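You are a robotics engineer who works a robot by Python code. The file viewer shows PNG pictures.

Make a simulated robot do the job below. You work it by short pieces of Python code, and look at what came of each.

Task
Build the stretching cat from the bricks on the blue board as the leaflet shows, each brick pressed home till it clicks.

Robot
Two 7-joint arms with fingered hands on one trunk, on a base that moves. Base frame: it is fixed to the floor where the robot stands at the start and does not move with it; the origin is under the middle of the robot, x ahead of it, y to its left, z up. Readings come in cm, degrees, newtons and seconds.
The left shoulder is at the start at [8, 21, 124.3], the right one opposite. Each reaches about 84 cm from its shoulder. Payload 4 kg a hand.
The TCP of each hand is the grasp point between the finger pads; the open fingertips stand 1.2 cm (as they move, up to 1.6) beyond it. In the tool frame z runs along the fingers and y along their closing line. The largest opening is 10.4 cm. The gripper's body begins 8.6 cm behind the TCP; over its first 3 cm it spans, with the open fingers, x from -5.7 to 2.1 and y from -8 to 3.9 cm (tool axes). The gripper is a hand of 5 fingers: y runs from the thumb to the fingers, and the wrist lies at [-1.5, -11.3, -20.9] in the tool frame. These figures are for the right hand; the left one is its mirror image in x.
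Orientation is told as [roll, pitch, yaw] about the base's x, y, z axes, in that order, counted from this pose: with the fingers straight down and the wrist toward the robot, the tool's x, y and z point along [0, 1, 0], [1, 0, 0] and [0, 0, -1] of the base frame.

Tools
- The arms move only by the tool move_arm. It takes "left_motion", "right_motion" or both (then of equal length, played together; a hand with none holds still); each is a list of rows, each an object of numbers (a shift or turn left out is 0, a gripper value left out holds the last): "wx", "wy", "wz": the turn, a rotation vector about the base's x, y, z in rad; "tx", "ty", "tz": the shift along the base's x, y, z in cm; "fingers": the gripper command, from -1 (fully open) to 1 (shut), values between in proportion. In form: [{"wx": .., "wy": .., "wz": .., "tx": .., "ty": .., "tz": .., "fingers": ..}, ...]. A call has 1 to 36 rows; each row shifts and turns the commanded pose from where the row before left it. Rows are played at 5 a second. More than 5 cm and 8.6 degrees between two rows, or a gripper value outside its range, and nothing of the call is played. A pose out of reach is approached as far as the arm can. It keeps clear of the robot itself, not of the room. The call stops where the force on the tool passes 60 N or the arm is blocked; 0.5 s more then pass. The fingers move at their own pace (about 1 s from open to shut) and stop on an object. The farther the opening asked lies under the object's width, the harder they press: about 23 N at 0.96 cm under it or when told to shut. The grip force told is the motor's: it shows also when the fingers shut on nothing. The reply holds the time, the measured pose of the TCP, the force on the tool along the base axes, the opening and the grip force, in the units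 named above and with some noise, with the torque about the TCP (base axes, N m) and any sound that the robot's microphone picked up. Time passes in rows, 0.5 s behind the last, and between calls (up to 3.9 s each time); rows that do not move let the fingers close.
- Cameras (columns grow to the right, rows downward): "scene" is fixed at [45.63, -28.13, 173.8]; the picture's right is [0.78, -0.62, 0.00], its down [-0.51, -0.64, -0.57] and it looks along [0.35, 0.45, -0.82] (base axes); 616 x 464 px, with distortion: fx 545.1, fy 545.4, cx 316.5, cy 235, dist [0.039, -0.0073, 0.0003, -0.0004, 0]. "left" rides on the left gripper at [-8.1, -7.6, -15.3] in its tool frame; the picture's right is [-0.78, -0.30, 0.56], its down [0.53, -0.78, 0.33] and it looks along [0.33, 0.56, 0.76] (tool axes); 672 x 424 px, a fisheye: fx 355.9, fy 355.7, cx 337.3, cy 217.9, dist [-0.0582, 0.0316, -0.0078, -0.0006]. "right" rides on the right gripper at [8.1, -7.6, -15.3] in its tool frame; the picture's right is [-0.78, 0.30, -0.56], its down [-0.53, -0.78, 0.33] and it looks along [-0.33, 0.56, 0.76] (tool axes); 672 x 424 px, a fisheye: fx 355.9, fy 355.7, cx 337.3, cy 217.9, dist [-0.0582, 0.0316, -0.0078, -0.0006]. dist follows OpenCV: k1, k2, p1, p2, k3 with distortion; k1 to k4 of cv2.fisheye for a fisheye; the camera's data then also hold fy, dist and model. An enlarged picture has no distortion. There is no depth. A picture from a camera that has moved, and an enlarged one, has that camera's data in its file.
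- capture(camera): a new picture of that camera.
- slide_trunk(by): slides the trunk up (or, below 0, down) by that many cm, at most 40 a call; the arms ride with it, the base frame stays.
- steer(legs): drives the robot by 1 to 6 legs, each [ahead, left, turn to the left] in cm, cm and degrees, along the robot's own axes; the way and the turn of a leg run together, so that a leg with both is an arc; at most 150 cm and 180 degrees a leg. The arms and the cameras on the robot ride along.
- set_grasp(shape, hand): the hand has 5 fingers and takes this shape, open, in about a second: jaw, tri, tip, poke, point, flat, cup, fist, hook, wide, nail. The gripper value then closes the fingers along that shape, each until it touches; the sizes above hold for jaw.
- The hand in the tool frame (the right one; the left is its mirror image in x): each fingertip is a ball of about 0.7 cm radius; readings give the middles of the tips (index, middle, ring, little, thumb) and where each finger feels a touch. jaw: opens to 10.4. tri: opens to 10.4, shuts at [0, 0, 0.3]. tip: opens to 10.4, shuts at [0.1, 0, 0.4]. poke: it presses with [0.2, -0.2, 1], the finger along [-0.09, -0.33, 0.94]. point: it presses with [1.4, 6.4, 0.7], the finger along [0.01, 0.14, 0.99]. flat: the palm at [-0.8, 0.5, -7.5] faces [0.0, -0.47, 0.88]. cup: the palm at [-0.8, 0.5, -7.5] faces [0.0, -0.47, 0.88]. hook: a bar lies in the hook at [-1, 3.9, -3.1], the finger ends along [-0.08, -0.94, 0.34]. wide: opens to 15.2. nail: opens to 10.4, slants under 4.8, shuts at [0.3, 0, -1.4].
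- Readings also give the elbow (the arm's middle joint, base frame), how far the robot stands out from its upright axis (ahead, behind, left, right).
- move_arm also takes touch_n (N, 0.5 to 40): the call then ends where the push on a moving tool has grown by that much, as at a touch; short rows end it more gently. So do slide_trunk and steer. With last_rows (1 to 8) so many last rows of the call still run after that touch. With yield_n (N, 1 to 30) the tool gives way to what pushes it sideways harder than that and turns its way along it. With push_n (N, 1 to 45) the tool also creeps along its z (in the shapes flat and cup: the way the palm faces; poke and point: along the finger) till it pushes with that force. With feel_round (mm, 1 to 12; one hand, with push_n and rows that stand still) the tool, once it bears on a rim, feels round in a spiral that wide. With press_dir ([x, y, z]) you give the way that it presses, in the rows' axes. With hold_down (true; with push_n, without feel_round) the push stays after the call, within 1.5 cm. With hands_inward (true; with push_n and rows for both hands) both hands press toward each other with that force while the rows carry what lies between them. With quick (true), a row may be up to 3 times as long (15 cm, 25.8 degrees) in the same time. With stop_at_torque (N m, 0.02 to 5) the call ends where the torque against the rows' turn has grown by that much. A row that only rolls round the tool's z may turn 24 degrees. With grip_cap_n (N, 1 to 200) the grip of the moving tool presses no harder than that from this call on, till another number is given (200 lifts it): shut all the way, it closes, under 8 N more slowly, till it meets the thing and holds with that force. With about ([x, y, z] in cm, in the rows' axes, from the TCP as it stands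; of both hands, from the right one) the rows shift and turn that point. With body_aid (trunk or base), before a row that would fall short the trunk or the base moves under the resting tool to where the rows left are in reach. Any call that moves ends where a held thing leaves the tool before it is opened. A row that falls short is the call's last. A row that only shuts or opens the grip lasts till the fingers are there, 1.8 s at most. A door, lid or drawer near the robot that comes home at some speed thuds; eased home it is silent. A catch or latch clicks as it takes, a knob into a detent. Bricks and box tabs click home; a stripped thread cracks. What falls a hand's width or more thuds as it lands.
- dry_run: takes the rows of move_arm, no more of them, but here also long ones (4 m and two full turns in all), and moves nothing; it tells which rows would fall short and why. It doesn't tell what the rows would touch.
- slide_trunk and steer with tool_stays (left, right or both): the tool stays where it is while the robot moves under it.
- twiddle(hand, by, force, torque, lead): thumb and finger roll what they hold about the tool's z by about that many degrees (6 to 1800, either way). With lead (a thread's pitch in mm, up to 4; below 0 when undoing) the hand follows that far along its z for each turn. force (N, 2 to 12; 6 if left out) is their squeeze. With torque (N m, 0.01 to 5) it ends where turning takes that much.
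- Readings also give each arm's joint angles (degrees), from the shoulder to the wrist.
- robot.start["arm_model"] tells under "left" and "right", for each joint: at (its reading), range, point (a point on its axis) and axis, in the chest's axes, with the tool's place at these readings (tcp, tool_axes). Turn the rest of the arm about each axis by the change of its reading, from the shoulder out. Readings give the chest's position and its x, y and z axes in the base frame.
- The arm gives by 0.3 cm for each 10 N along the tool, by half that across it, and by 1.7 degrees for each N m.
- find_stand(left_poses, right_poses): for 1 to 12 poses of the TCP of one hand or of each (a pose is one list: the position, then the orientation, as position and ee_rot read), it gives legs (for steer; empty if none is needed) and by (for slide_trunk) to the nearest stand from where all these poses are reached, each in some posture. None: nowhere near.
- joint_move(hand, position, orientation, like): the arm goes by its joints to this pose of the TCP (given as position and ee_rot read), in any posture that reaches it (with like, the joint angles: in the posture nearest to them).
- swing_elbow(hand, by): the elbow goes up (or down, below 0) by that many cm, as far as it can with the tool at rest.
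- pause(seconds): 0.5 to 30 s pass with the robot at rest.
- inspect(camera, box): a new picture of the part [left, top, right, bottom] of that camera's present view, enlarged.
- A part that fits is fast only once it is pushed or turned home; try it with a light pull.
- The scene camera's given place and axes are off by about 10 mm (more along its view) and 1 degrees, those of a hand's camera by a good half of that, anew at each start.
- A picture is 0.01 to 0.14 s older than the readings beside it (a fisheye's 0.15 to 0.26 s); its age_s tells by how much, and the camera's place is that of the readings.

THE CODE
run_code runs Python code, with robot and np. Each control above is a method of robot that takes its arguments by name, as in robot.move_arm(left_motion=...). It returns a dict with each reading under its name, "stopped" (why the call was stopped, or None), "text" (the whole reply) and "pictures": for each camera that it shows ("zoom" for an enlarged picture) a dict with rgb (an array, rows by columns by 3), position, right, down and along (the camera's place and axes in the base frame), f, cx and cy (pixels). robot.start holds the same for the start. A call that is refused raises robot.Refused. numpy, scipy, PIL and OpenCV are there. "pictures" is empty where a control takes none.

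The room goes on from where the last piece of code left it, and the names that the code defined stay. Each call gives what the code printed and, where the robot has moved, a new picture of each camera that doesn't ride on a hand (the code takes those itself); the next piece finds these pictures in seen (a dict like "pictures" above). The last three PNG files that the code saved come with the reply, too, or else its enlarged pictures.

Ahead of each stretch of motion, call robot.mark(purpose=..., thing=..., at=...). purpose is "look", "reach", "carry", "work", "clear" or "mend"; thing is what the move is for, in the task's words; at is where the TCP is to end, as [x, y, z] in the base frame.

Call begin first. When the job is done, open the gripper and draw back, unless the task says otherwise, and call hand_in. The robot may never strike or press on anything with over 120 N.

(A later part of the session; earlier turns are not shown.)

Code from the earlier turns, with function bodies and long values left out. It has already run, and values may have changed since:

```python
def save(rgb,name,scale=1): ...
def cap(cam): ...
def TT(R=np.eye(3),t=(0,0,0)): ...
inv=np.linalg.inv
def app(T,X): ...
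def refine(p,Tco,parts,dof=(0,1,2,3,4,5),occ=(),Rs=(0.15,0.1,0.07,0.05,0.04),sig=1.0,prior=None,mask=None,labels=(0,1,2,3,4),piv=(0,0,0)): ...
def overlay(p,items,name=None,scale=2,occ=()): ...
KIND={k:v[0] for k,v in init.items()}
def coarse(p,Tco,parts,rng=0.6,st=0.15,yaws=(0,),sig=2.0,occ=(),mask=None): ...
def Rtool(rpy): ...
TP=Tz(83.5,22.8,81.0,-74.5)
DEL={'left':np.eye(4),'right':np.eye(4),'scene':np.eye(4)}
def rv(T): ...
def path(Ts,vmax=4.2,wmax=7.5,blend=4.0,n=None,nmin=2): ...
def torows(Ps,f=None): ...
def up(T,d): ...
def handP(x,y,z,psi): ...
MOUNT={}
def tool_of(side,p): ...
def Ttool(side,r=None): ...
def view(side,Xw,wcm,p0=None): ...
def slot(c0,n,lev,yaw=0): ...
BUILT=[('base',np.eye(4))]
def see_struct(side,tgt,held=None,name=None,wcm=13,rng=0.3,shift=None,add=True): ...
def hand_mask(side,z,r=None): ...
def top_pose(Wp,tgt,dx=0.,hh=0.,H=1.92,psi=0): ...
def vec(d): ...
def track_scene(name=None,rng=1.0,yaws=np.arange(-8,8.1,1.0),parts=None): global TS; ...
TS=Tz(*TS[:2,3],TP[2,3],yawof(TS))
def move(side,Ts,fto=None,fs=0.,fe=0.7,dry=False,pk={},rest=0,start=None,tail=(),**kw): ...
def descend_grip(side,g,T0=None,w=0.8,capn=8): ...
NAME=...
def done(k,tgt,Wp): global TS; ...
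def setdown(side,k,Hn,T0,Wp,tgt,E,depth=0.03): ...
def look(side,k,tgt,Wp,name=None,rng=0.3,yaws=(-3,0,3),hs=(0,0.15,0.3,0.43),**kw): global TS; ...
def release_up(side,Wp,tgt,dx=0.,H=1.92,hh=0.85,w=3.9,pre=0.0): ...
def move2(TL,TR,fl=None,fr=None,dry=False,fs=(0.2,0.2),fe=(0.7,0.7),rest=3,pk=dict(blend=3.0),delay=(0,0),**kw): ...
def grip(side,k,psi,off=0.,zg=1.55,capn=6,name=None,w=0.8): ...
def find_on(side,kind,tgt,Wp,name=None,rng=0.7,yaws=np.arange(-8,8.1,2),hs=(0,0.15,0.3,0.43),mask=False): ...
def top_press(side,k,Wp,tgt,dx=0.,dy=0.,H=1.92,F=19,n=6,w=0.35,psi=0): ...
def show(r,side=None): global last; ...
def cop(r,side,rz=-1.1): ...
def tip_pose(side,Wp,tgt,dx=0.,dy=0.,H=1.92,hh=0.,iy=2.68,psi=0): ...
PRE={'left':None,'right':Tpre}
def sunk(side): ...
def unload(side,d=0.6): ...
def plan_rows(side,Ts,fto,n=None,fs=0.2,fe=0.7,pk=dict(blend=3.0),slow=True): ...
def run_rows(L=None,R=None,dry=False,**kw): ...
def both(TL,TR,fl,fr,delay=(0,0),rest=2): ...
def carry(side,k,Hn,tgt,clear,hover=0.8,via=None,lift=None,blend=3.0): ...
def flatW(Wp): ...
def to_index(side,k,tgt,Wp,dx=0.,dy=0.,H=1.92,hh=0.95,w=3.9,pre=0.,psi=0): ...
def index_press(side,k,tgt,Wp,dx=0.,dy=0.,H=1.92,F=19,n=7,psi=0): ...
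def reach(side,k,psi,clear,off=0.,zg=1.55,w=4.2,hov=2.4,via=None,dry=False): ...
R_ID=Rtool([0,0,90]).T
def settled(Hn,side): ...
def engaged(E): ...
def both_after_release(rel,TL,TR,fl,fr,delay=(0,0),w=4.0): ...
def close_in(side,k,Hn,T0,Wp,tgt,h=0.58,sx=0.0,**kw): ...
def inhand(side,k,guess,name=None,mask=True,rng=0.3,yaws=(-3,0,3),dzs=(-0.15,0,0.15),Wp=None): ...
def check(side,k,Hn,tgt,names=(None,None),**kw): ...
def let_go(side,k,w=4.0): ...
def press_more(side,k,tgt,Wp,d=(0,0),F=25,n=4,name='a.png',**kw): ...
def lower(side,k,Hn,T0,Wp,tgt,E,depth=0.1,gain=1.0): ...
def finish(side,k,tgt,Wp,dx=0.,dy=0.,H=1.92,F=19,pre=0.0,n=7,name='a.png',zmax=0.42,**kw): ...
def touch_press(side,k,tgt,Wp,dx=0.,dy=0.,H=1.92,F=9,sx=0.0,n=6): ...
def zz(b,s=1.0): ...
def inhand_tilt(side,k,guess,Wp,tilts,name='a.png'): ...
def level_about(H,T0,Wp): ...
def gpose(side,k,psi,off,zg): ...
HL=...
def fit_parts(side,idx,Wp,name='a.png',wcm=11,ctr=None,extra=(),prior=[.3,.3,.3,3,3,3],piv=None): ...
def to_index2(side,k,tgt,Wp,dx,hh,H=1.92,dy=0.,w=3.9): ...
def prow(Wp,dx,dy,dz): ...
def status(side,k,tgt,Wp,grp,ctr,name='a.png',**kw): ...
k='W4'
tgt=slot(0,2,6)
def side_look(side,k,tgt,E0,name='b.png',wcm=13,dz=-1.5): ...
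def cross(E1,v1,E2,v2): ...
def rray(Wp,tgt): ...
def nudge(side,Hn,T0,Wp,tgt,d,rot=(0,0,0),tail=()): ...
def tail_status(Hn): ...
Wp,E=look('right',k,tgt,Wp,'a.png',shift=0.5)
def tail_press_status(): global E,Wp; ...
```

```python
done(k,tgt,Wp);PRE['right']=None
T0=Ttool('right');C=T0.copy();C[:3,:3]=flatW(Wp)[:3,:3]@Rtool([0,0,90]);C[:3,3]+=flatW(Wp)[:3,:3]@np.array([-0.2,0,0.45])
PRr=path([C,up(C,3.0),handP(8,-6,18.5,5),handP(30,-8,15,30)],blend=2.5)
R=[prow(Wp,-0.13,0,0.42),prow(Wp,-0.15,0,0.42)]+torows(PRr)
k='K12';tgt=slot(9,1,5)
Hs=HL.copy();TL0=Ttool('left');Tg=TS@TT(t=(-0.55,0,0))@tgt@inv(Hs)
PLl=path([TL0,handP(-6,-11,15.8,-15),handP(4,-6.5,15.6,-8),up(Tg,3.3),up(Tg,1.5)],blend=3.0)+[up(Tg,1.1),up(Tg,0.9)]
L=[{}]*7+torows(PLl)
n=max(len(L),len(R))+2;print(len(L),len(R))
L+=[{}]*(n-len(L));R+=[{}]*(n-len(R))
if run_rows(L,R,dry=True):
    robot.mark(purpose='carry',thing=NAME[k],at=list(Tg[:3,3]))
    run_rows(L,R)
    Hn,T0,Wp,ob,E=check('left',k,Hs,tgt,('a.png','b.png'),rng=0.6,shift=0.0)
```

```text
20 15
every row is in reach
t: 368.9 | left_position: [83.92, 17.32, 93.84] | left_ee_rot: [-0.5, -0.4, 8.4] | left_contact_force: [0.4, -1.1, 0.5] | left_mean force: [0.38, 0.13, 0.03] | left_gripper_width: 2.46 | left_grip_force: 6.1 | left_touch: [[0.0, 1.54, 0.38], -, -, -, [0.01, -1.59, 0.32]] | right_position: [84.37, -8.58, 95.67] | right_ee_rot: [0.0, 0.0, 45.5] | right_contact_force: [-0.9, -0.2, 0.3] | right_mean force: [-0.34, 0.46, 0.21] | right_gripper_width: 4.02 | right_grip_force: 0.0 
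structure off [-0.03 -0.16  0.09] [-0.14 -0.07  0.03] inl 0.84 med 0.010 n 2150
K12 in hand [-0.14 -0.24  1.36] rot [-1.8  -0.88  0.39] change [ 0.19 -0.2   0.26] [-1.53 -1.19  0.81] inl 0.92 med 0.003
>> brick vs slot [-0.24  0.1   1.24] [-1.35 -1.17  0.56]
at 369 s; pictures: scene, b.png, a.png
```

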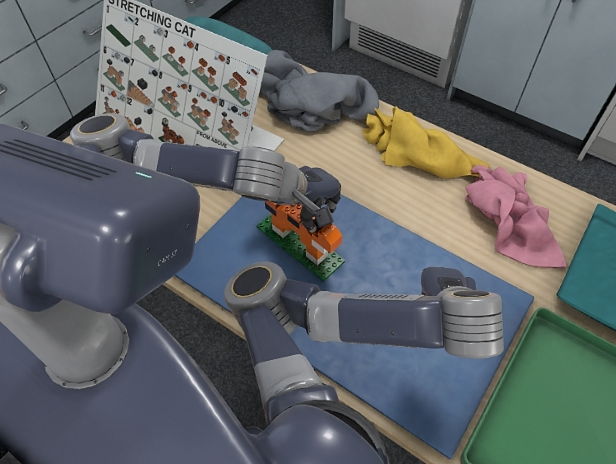

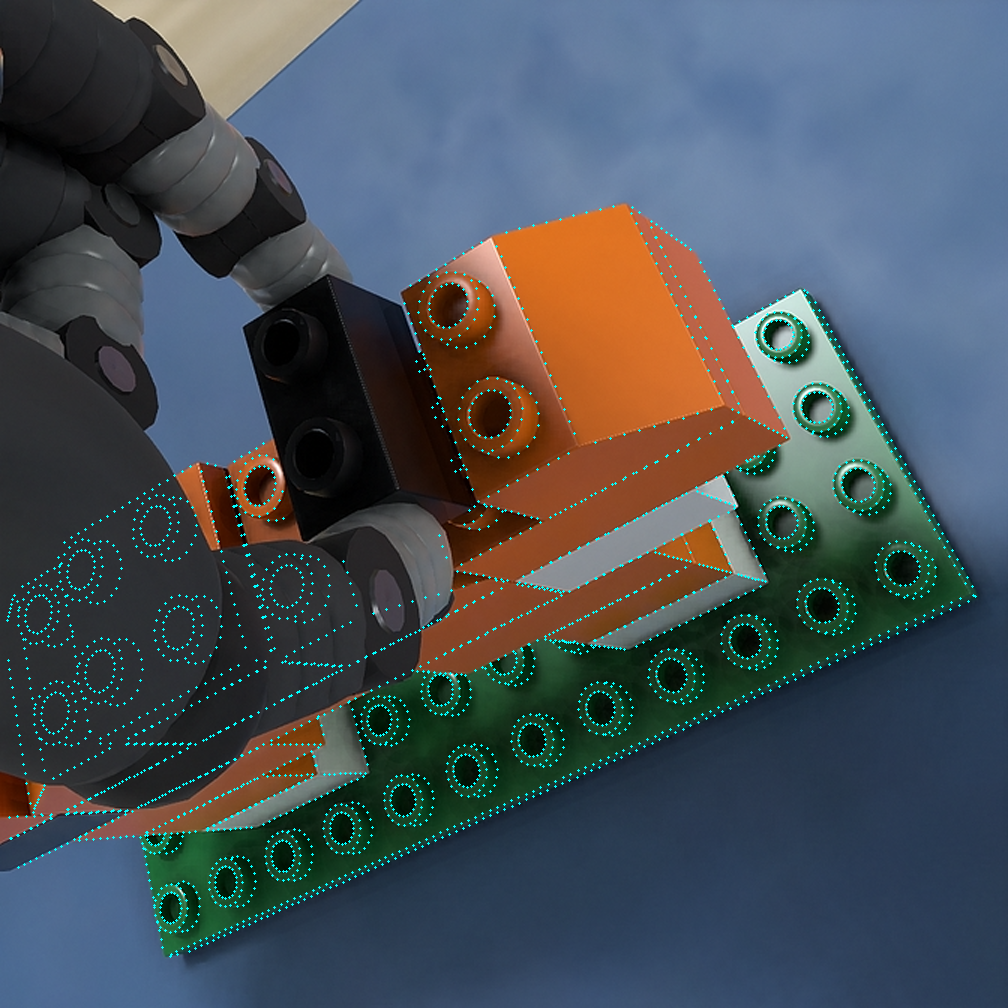

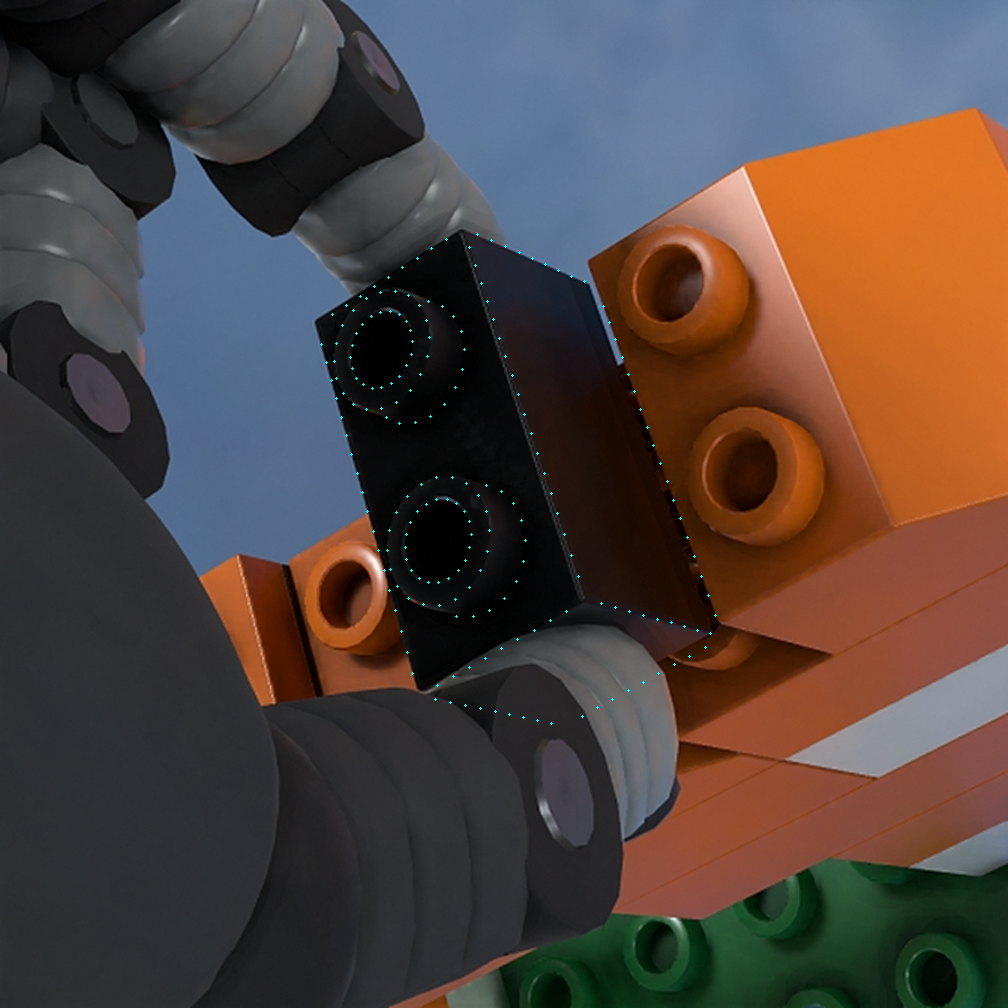

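```python
def fix_depth(H,zt=1.61):
    c=(MOUNT['left']@DEL['left'])[:3,3];p=app(H,[0,0,1.2]);q=zt-1.2;s=(q-c[2])/(p[2]-c[2]);H=H.copy();H[:3,3]+=(c+s*(p-c))-p;return H
def head_status(Hg,names=('a.png',None)):
    Wp,z,T,info=see_struct('left',tgt,(KIND[k],Hg),names[1],rng=0.4,shift=0.0)
    p0=cap('left');z=view('left',app(tool_of('left',p0)@Hg,[0,0,1]),7.5,p0);parts=[(KIND[k],np.eye(4))];m=hand_mask('left',z)
    M=MOUNT['left']@DEL['left'];T0=tool_of('left',z);oc=[(kk,inv(T0@Hg)@Wp@T_) for kk,T_ in BUILT]
    a=coarse(z,inv(M)@Hg,parts,rng=0.2,st=0.04,sig=2.0,yaws=(-2,0,2),mask=m,occ=oc)
    T1,info=refine(z,a[0],parts,Rs=(0.08,0.06,0.04,0.03),prior=[.2,.2,.02,3,3,3],mask=m,piv=(0,0,1.2),sig=1.0,occ=oc)
    H=M@T1;print('in hand',H[:3,3],rv(inv(TT(R_ID))@H),'inl %.2f'%info['inl'])
    if names[0]: overlay(z,[(T1,parts)],names[0],1.5,occ=oc)
    H=fix_depth(H,Hg[2,3]);E=inv(Wp@tgt)@T0@H;print('>> vs slot',E[:3,3],rv(E))
    F=TS[:3,:3].T@np.array(last['left_contact_force']);Fm=last.get('left_mean force');Fm=TS[:3,:3].T@np.array(Fm) if Fm is not None else F
    print('F',F.round(1),'mean',Fm.round(2),'heard',last.get('heard'))
    return H,T0,Wp,E
Hn,T0,Wp,E=head_status(HL)
print('elbows',app(inv(TP),np.array(last['right_elbow'])),app(inv(TP),np.array(last['left_elbow'])))
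save(cap('right')['rgb'],'c.png',1.5)
E2,v2=side_look('right',k,tgt,E)
```

```text
structure off [-0.03 -0.16  0.09] [-0.14 -0.07  0.03] inl 0.85 med 0.010 n 2150
in hand [ 0.04 -0.06  1.6 ] [-0.16  0.12 -0.66] inl 0.94
>> vs slot [-0.43  0.29  0.98] [ 0.28 -0.16 -0.48]
F [1.1 0.2 0.5] mean [-0.07  0.39  0.03] heard None
elbows [ 11.34 -24.89  22.37] [-26.62 -18.86  26.14]
side [-0.58  0.34  0.91] [-0.79 -1.07 -0.01] inl 0.62 0.71 ray [-0.7   0.42 -0.58]
at 369 s; pictures: a.png, c.png, b.png
```

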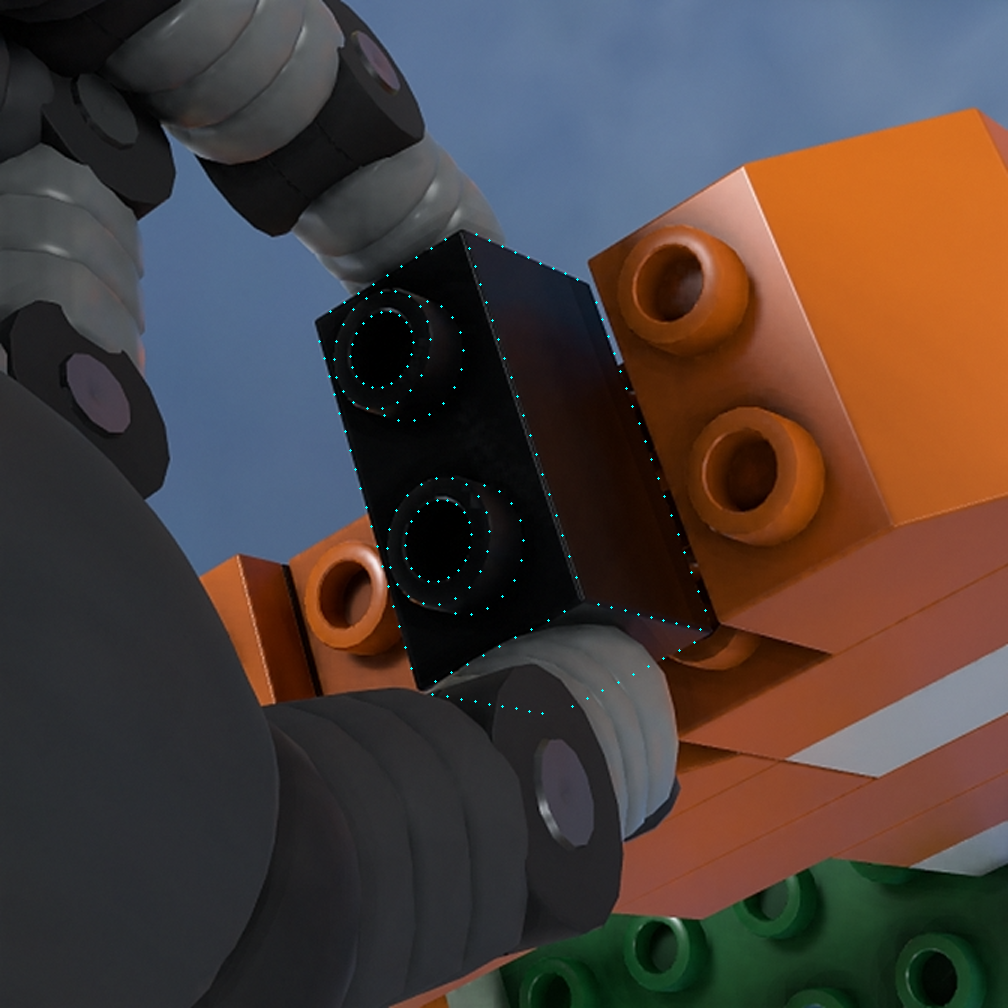

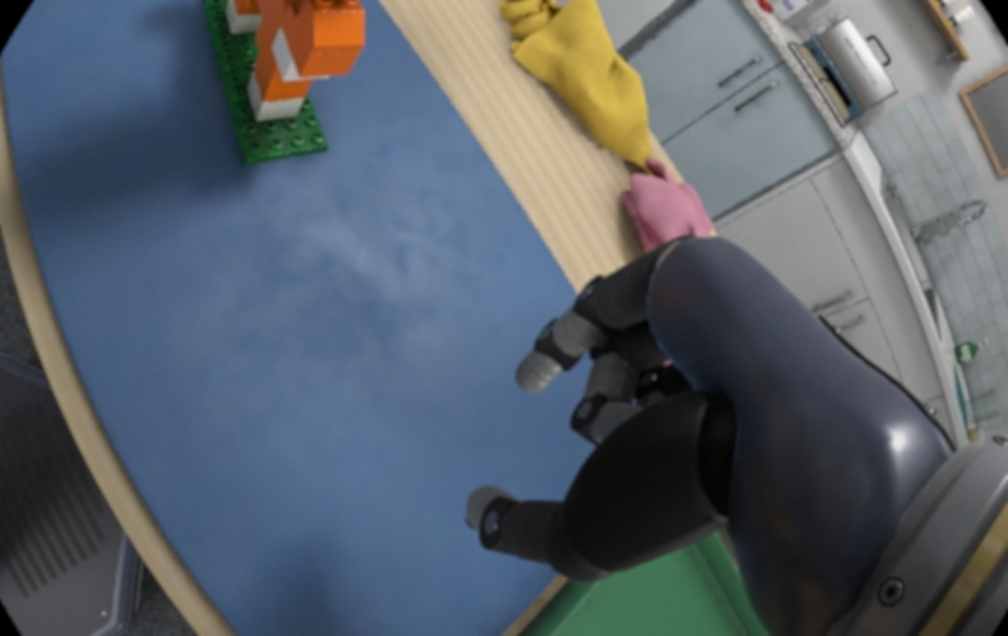

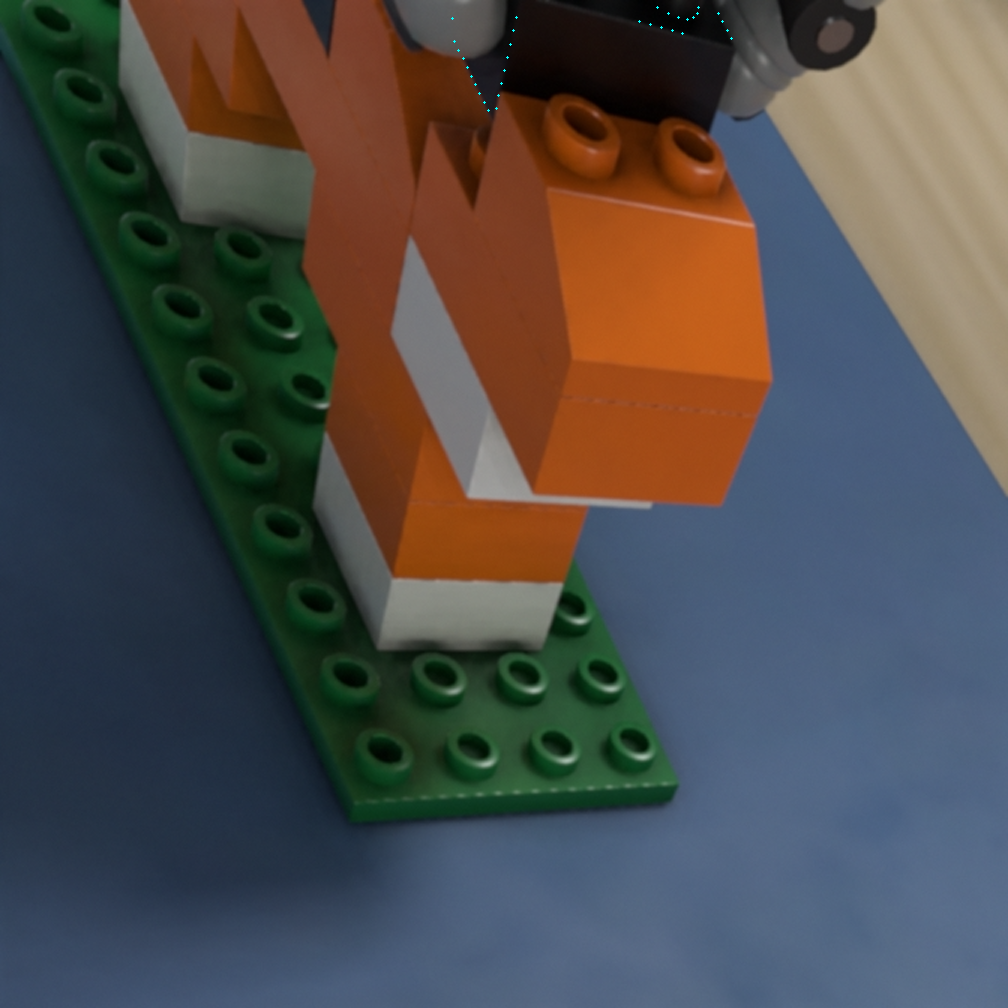

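```python
robot.mark(purpose='work',thing=NAME[k],at=list((Wp@tgt@inv(Hn))[:3,3]))
r=show(robot.move_arm(left_motion=[prow(Wp,0.14,-0.15,-0.22),prow(Wp,0.13,-0.13,-0.2),{}],grip_cap_n=8),'left')
Hn,T0,Wp,E=head_status(Hn)
E2,v2=side_look('right',k,tgt,E)
```

```text
t: 369.6 | position: [83.54, 16.97, 93.42] | ee_rot: [-0.5, -0.4, 8.4] | contact_force: [-0.2, 1.3, -1.0] | gripper_width: 2.46 | grip_force: 7.9 | touch: [[0.0, 1.61, 0.4], -, -, -, [-0.05, -1.62, 0.35]] 
structure off [ 0.1  -0.37 -0.21] [-0.13 -0.13  0.04] inl 0.84 med 0.011 n 2085
in hand [-0.01 -0.06  1.6 ] [-0.12 -0.15 -0.37] inl 0.94
>> vs slot [-0.24  0.13  0.79] [ 0.37 -0.44 -0.13]
F [-1.3 -0.  -1. ] mean [-1.32 -0.01 -1.  ] heard None
side [-0.34  0.15  0.57] [-0.04 -1.41 -0.32] inl 0.61 0.74 ray [-0.7   0.42 -0.58]
at 370 s; pictures: scene, a.png, b.png
```

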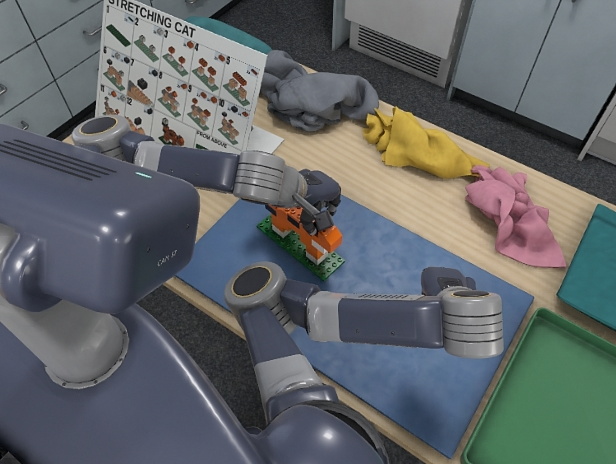

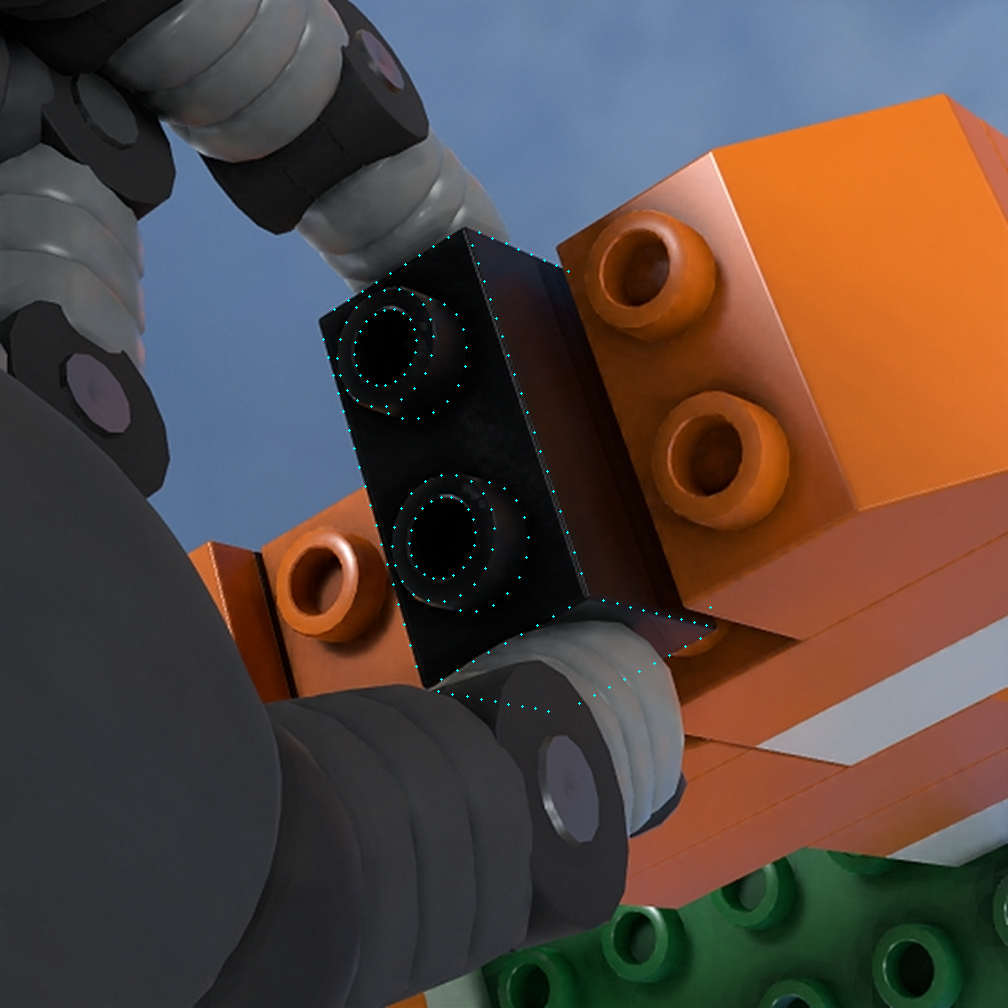

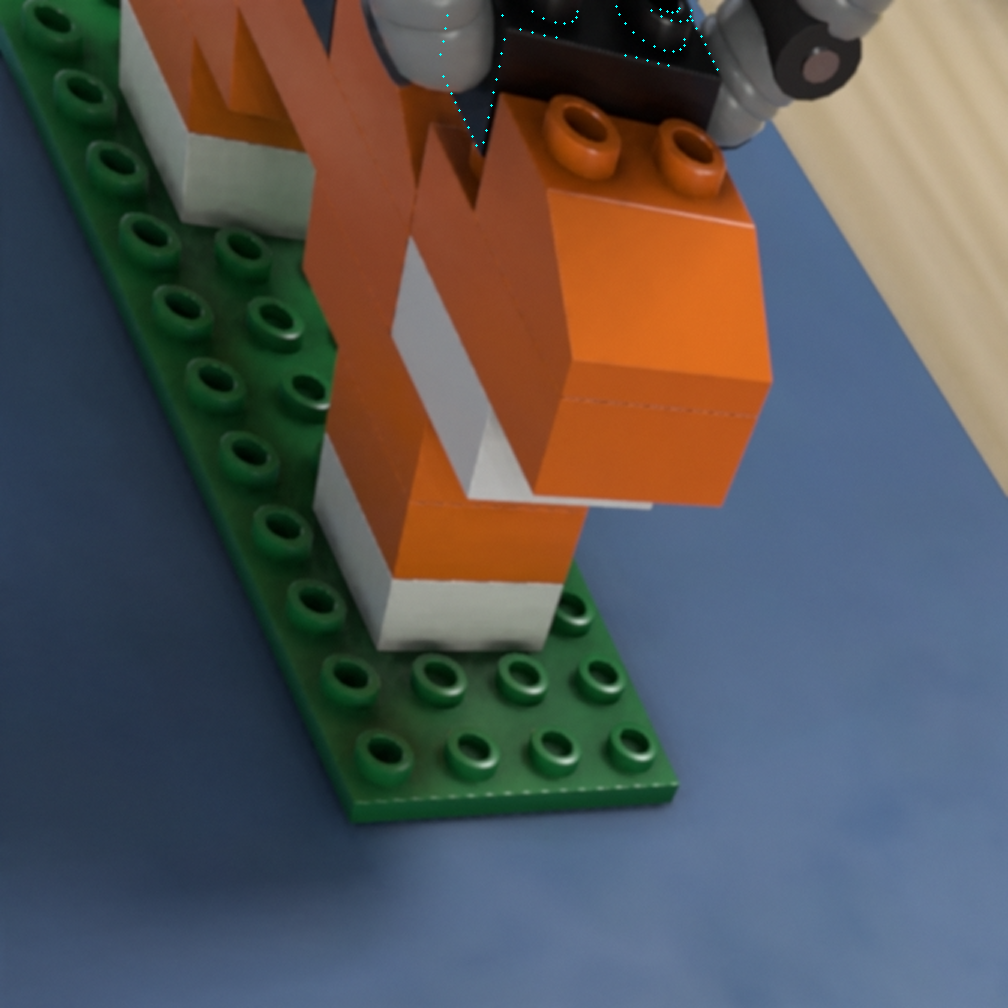

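```python
Hn,T0,Wp,E=head_status(Hn)
E2,v2=side_look('right',k,tgt,E)
p=cap('left');print(p.get('age_s'),p.keys())
```

```text
structure off [ 0.1  -0.37 -0.21] [-0.13 -0.13  0.04] inl 0.84 med 0.011 n 2094
in hand [-0.01 -0.06  1.61] [-0.14 -0.24 -0.38] inl 0.92
>> vs slot [-0.24  0.13  0.79] [ 0.35 -0.53 -0.14]
F [-1.3 -0.  -1. ] mean [-1.32 -0.01 -1.  ] heard None
side [-0.35  0.16  0.57] [-0.02 -1.42 -0.28] inl 0.61 0.71 ray [-0.7   0.42 -0.58]
0.246 dict_keys(['position', 'right', 'down', 'along', 'f', 'cx', 'cy', 'fy', 'dist', 'model', 'age_s', 'rgb'])
at 370 s; pictures: a.png, b.png
```

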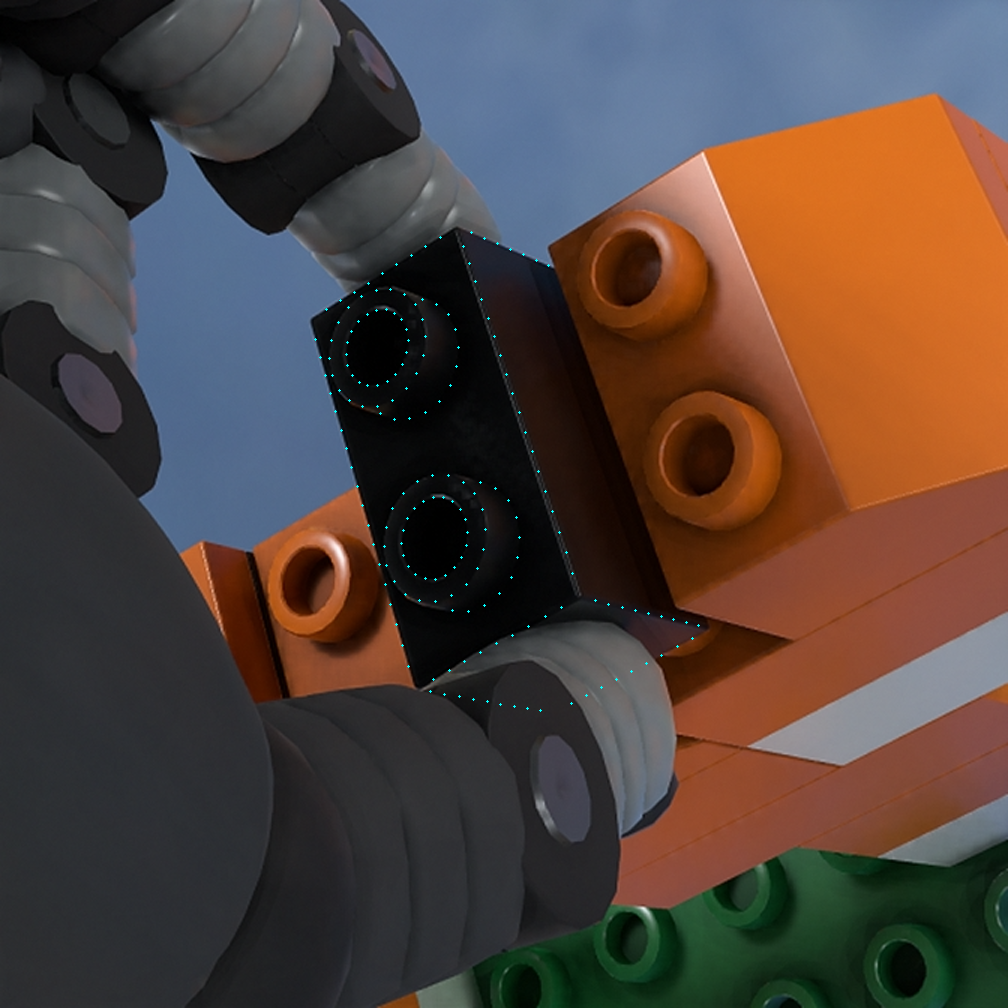

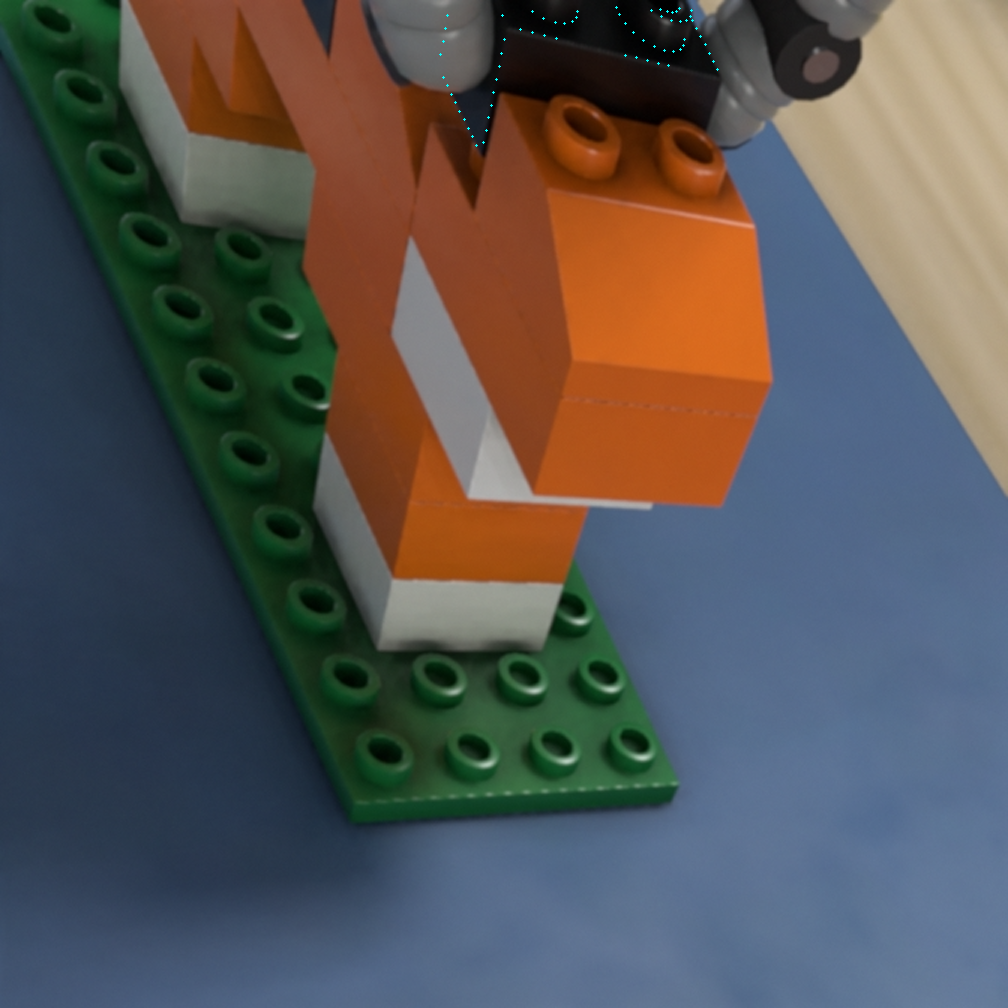

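```python
r=show(robot.pause(seconds=0.5),'left')
Hn,T0,Wp,E=head_status(Hn)
E2,v2=side_look('right',k,tgt,E)
```

```text
t: 370.1 | position: [83.54, 16.96, 93.44] | ee_rot: [-0.5, -0.4, 8.4] | contact_force: [-1.5, 0.5, 0.4] | mean force: [0.32, -0.11, 0.1] | gripper_width: 2.46 | grip_force: 8.2 | touch: [[0.03, 1.6, 0.4], -, -, -, [0.04, -1.62, 0.3]] 
structure off [-0.05 -0.22 -0.  ] [-0.08 -0.14  0.03] inl 0.84 med 0.010 n 2006
in hand [-0.03 -0.06  1.6 ] [-0.11 -0.38 -0.39] inl 0.93
>> vs slot [-0.07 -0.02  0.59] [ 0.34 -0.67 -0.18]
F [-0.7 -1.4  0.4] mean [0.15 0.3  0.1 ] heard None
side [-0.19  0.03  0.54] [1.04 0.03 0.1 ] inl 0.61 0.52 ray [-0.7   0.42 -0.58]
at 370 s; pictures: scene, a.png, b.png
```

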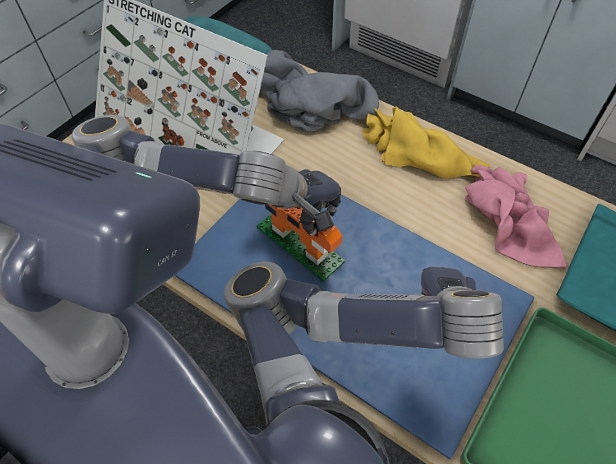

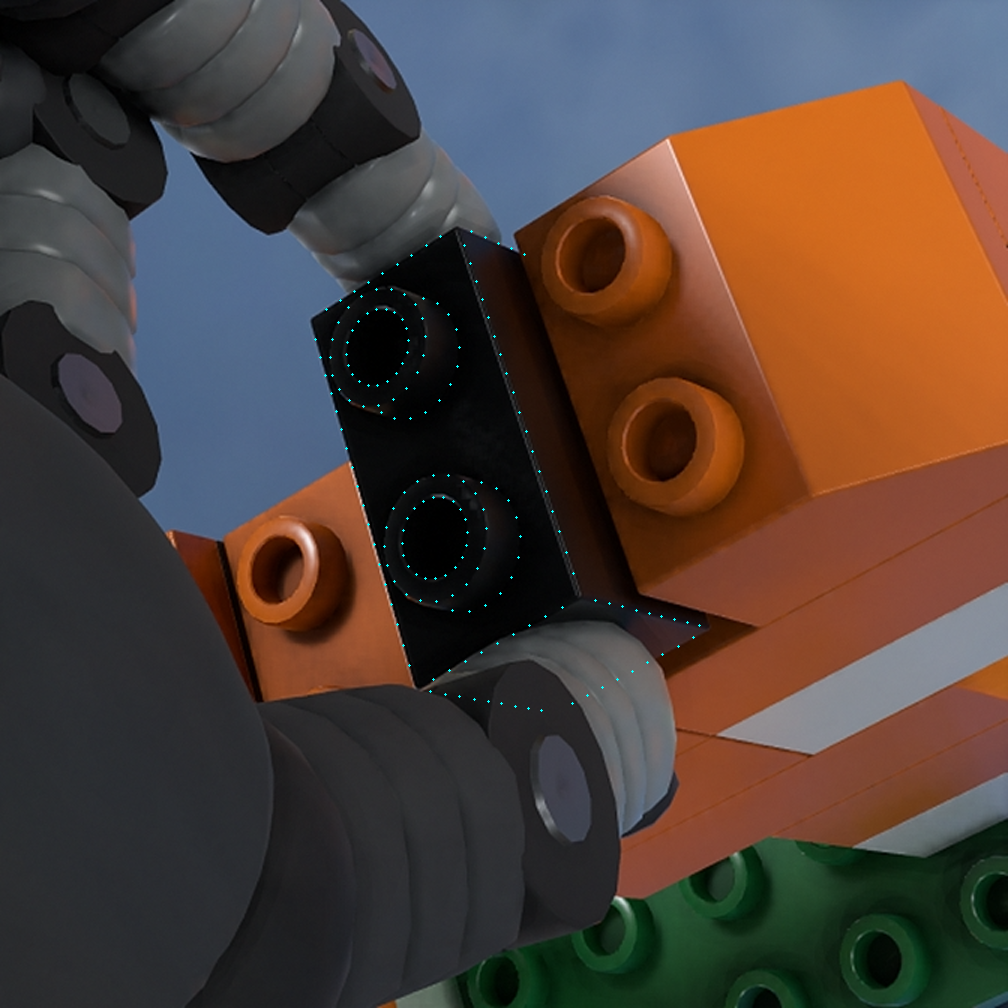

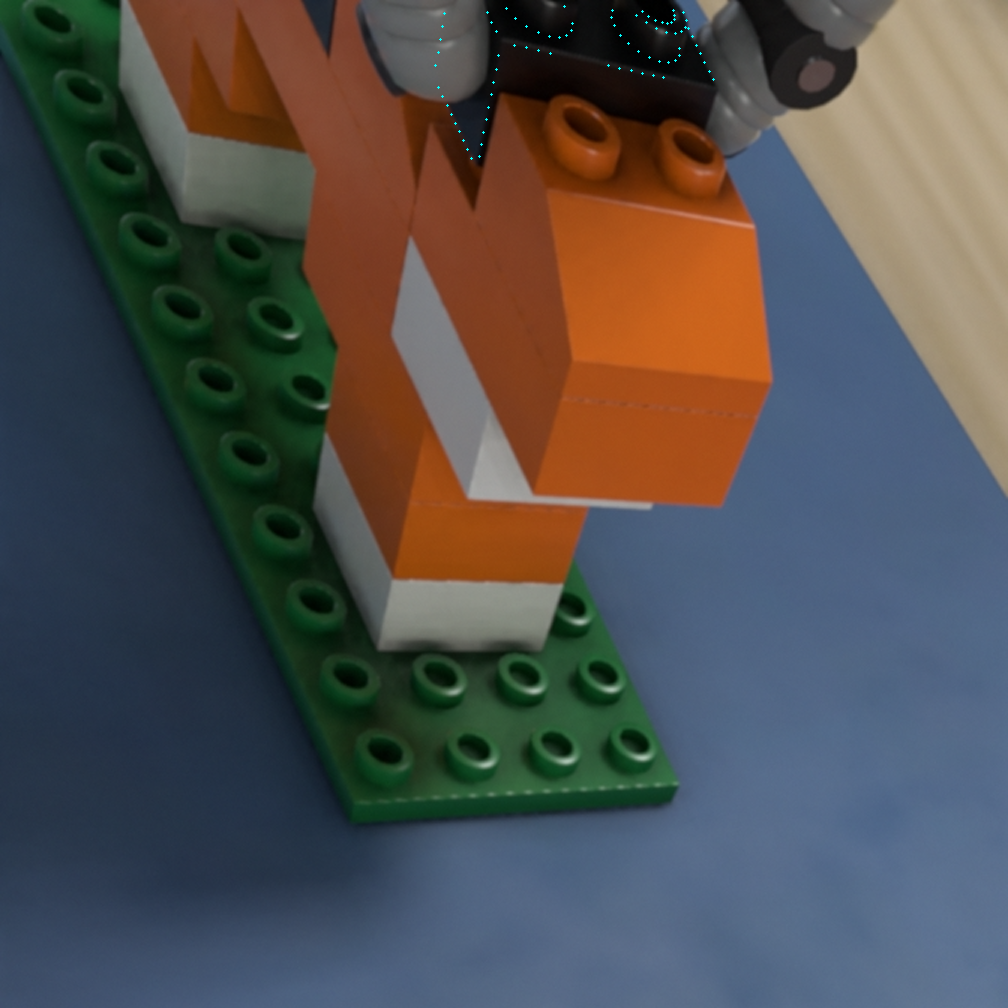

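```python
r=show(robot.move_arm(left_motion=[prow(Wp,0.03,0.015,-0.11),prow(Wp,0.0,0.0,-0.11),prow(Wp,0,0,-0.11),{},{},{}]),'left')
Hn,T0,Wp,E=head_status(Hn)
E2,v2=side_look('right',k,tgt,E)
```

```text
t: 371.4 | position: [83.54, 17.01, 93.08] | ee_rot: [-0.5, -0.4, 8.4] | contact_force: [-0.9, -0.2, 0.3] | mean force: [0.01, -0.16, -0.2] | gripper_width: 2.46 | grip_force: 8.4 | touch: [[-0.02, 1.66, 0.39], -, -, -, [0.02, -1.68, 0.29]] 
structure off [-0.1  -0.   -0.11] [-0.08 -0.05  0.01] inl 0.85 med 0.011 n 1967
in hand [-0.02 -0.05  1.61] [-0.09 -0.25 -0.39] inl 0.93
>> vs slot [-0.   -0.06  0.36] [ 0.34 -0.55 -0.19]
F [ 0.1 -0.9  0.3] mean [ 0.16 -0.01 -0.2 ] heard None
side [ 0.02 -0.07  0.34] [-0.05 -2.49 -0.12] inl 0.62 0.58 ray [-0.7   0.42 -0.58]
at 371 s; pictures: scene, a.png, b.png
```

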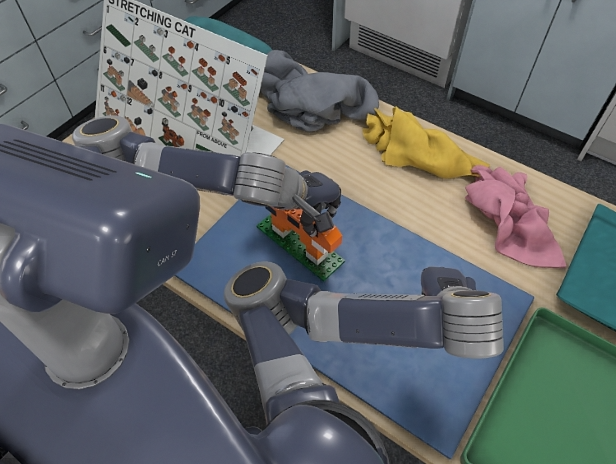

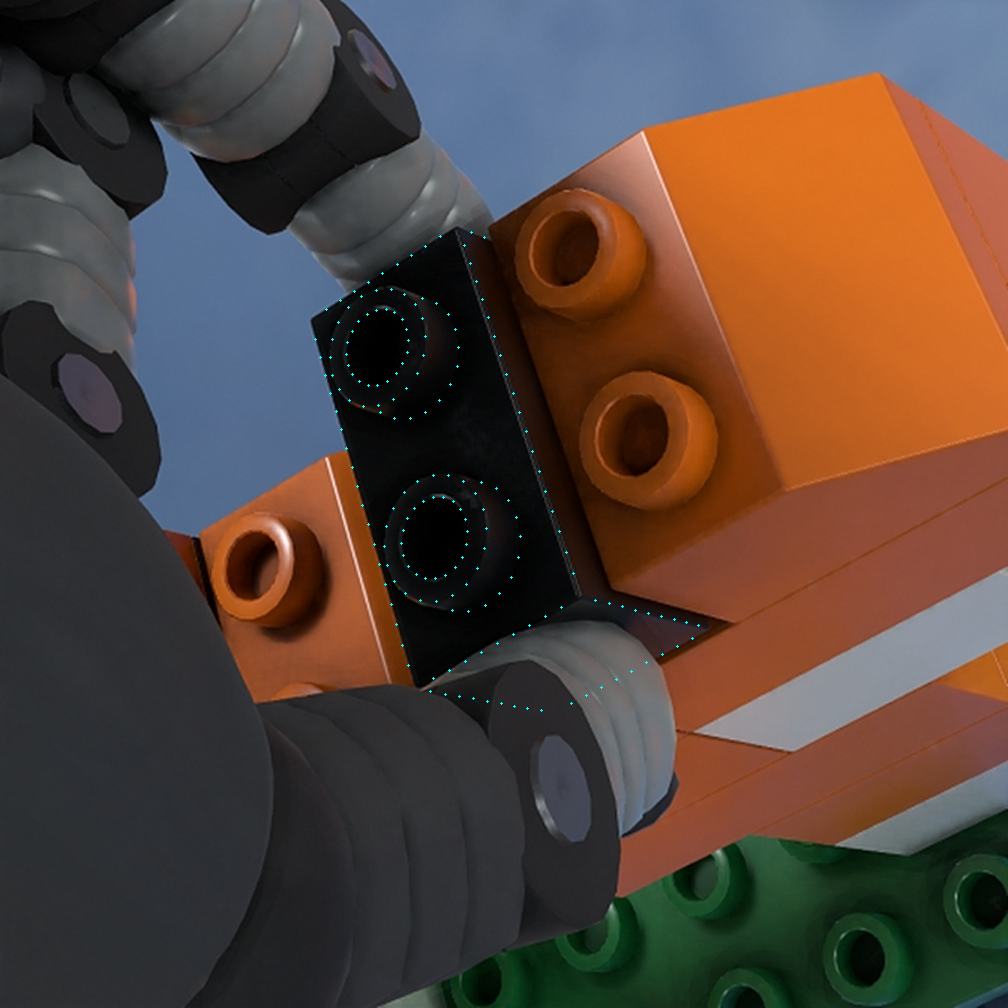

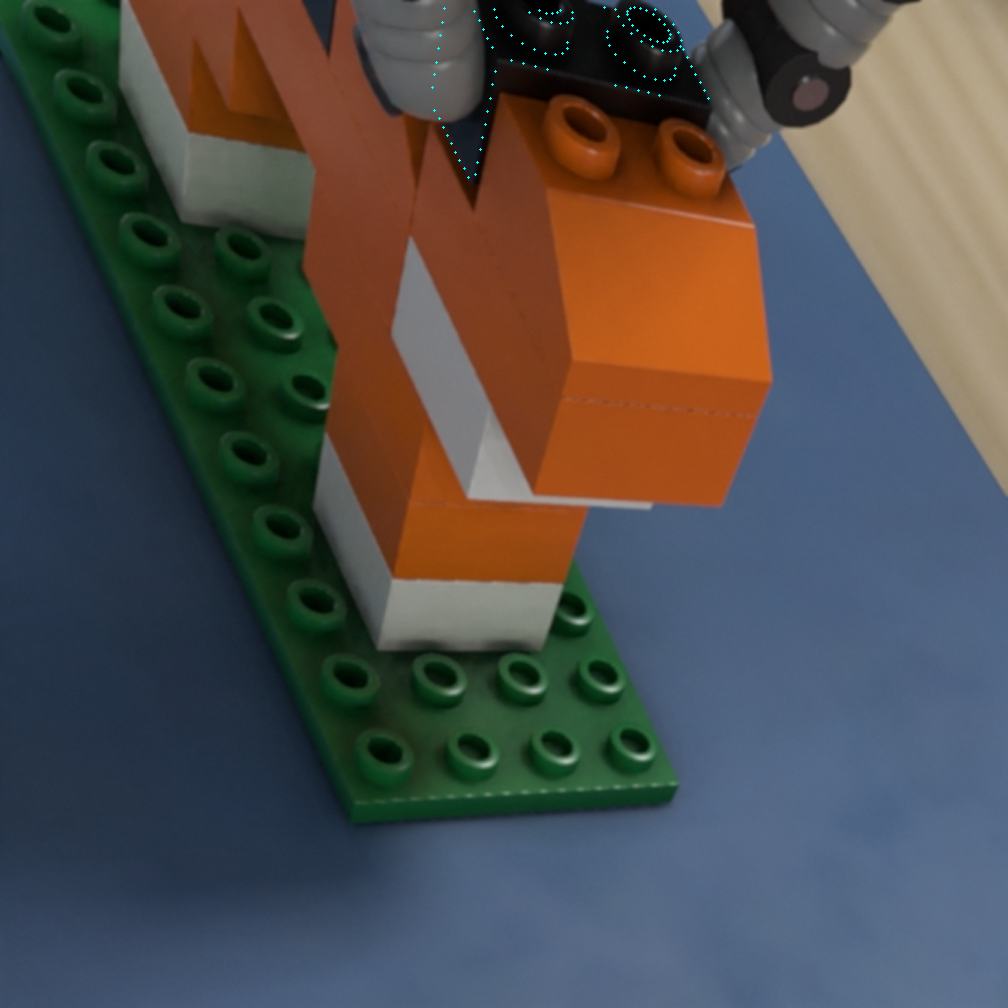

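```python
r=show(robot.move_arm(left_motion=[prow(Wp,-0.005,0.03,-0.1),prow(Wp,-0.015,0.0,-0.17),{},{},{}]),'left')
Hn,T0,Wp,E=head_status(Hn)
E2,v2=side_look('right',k,tgt,E)
```

```text
t: 372.5 | position: [83.64, 17.05, 92.96] | ee_rot: [-0.6, -0.5, 8.3] | contact_force: [0.7, -0.1, 3.6] | mean force: [0.49, -0.39, 2.48] | gripper_width: 2.47 | grip_force: 8.4 | touch: [[0.04, 1.62, 0.42], -, -, -, [0.0, -1.65, 0.3]] 
structure off [-0.03 -0.05  0.01] [-0.03 -0.04 -0.07] inl 0.84 med 0.010 n 1972
in hand [-0.09 -0.03  1.59] [-0.06 -3.29 -0.01] inl 0.94
>> vs slot [-0.04  0.03  0.22] [ 0.41 -3.73  0.13]
F [0.2 0.7 3.6] mean [0.46 0.43 2.48] heard None
side [-0.02 -0.02  0.26] [-1.52 -5.09  2.3 ] inl 0.62 0.54 ray [-0.7   0.42 -0.58]
at 373 s; pictures: scene, a.png, b.png
```

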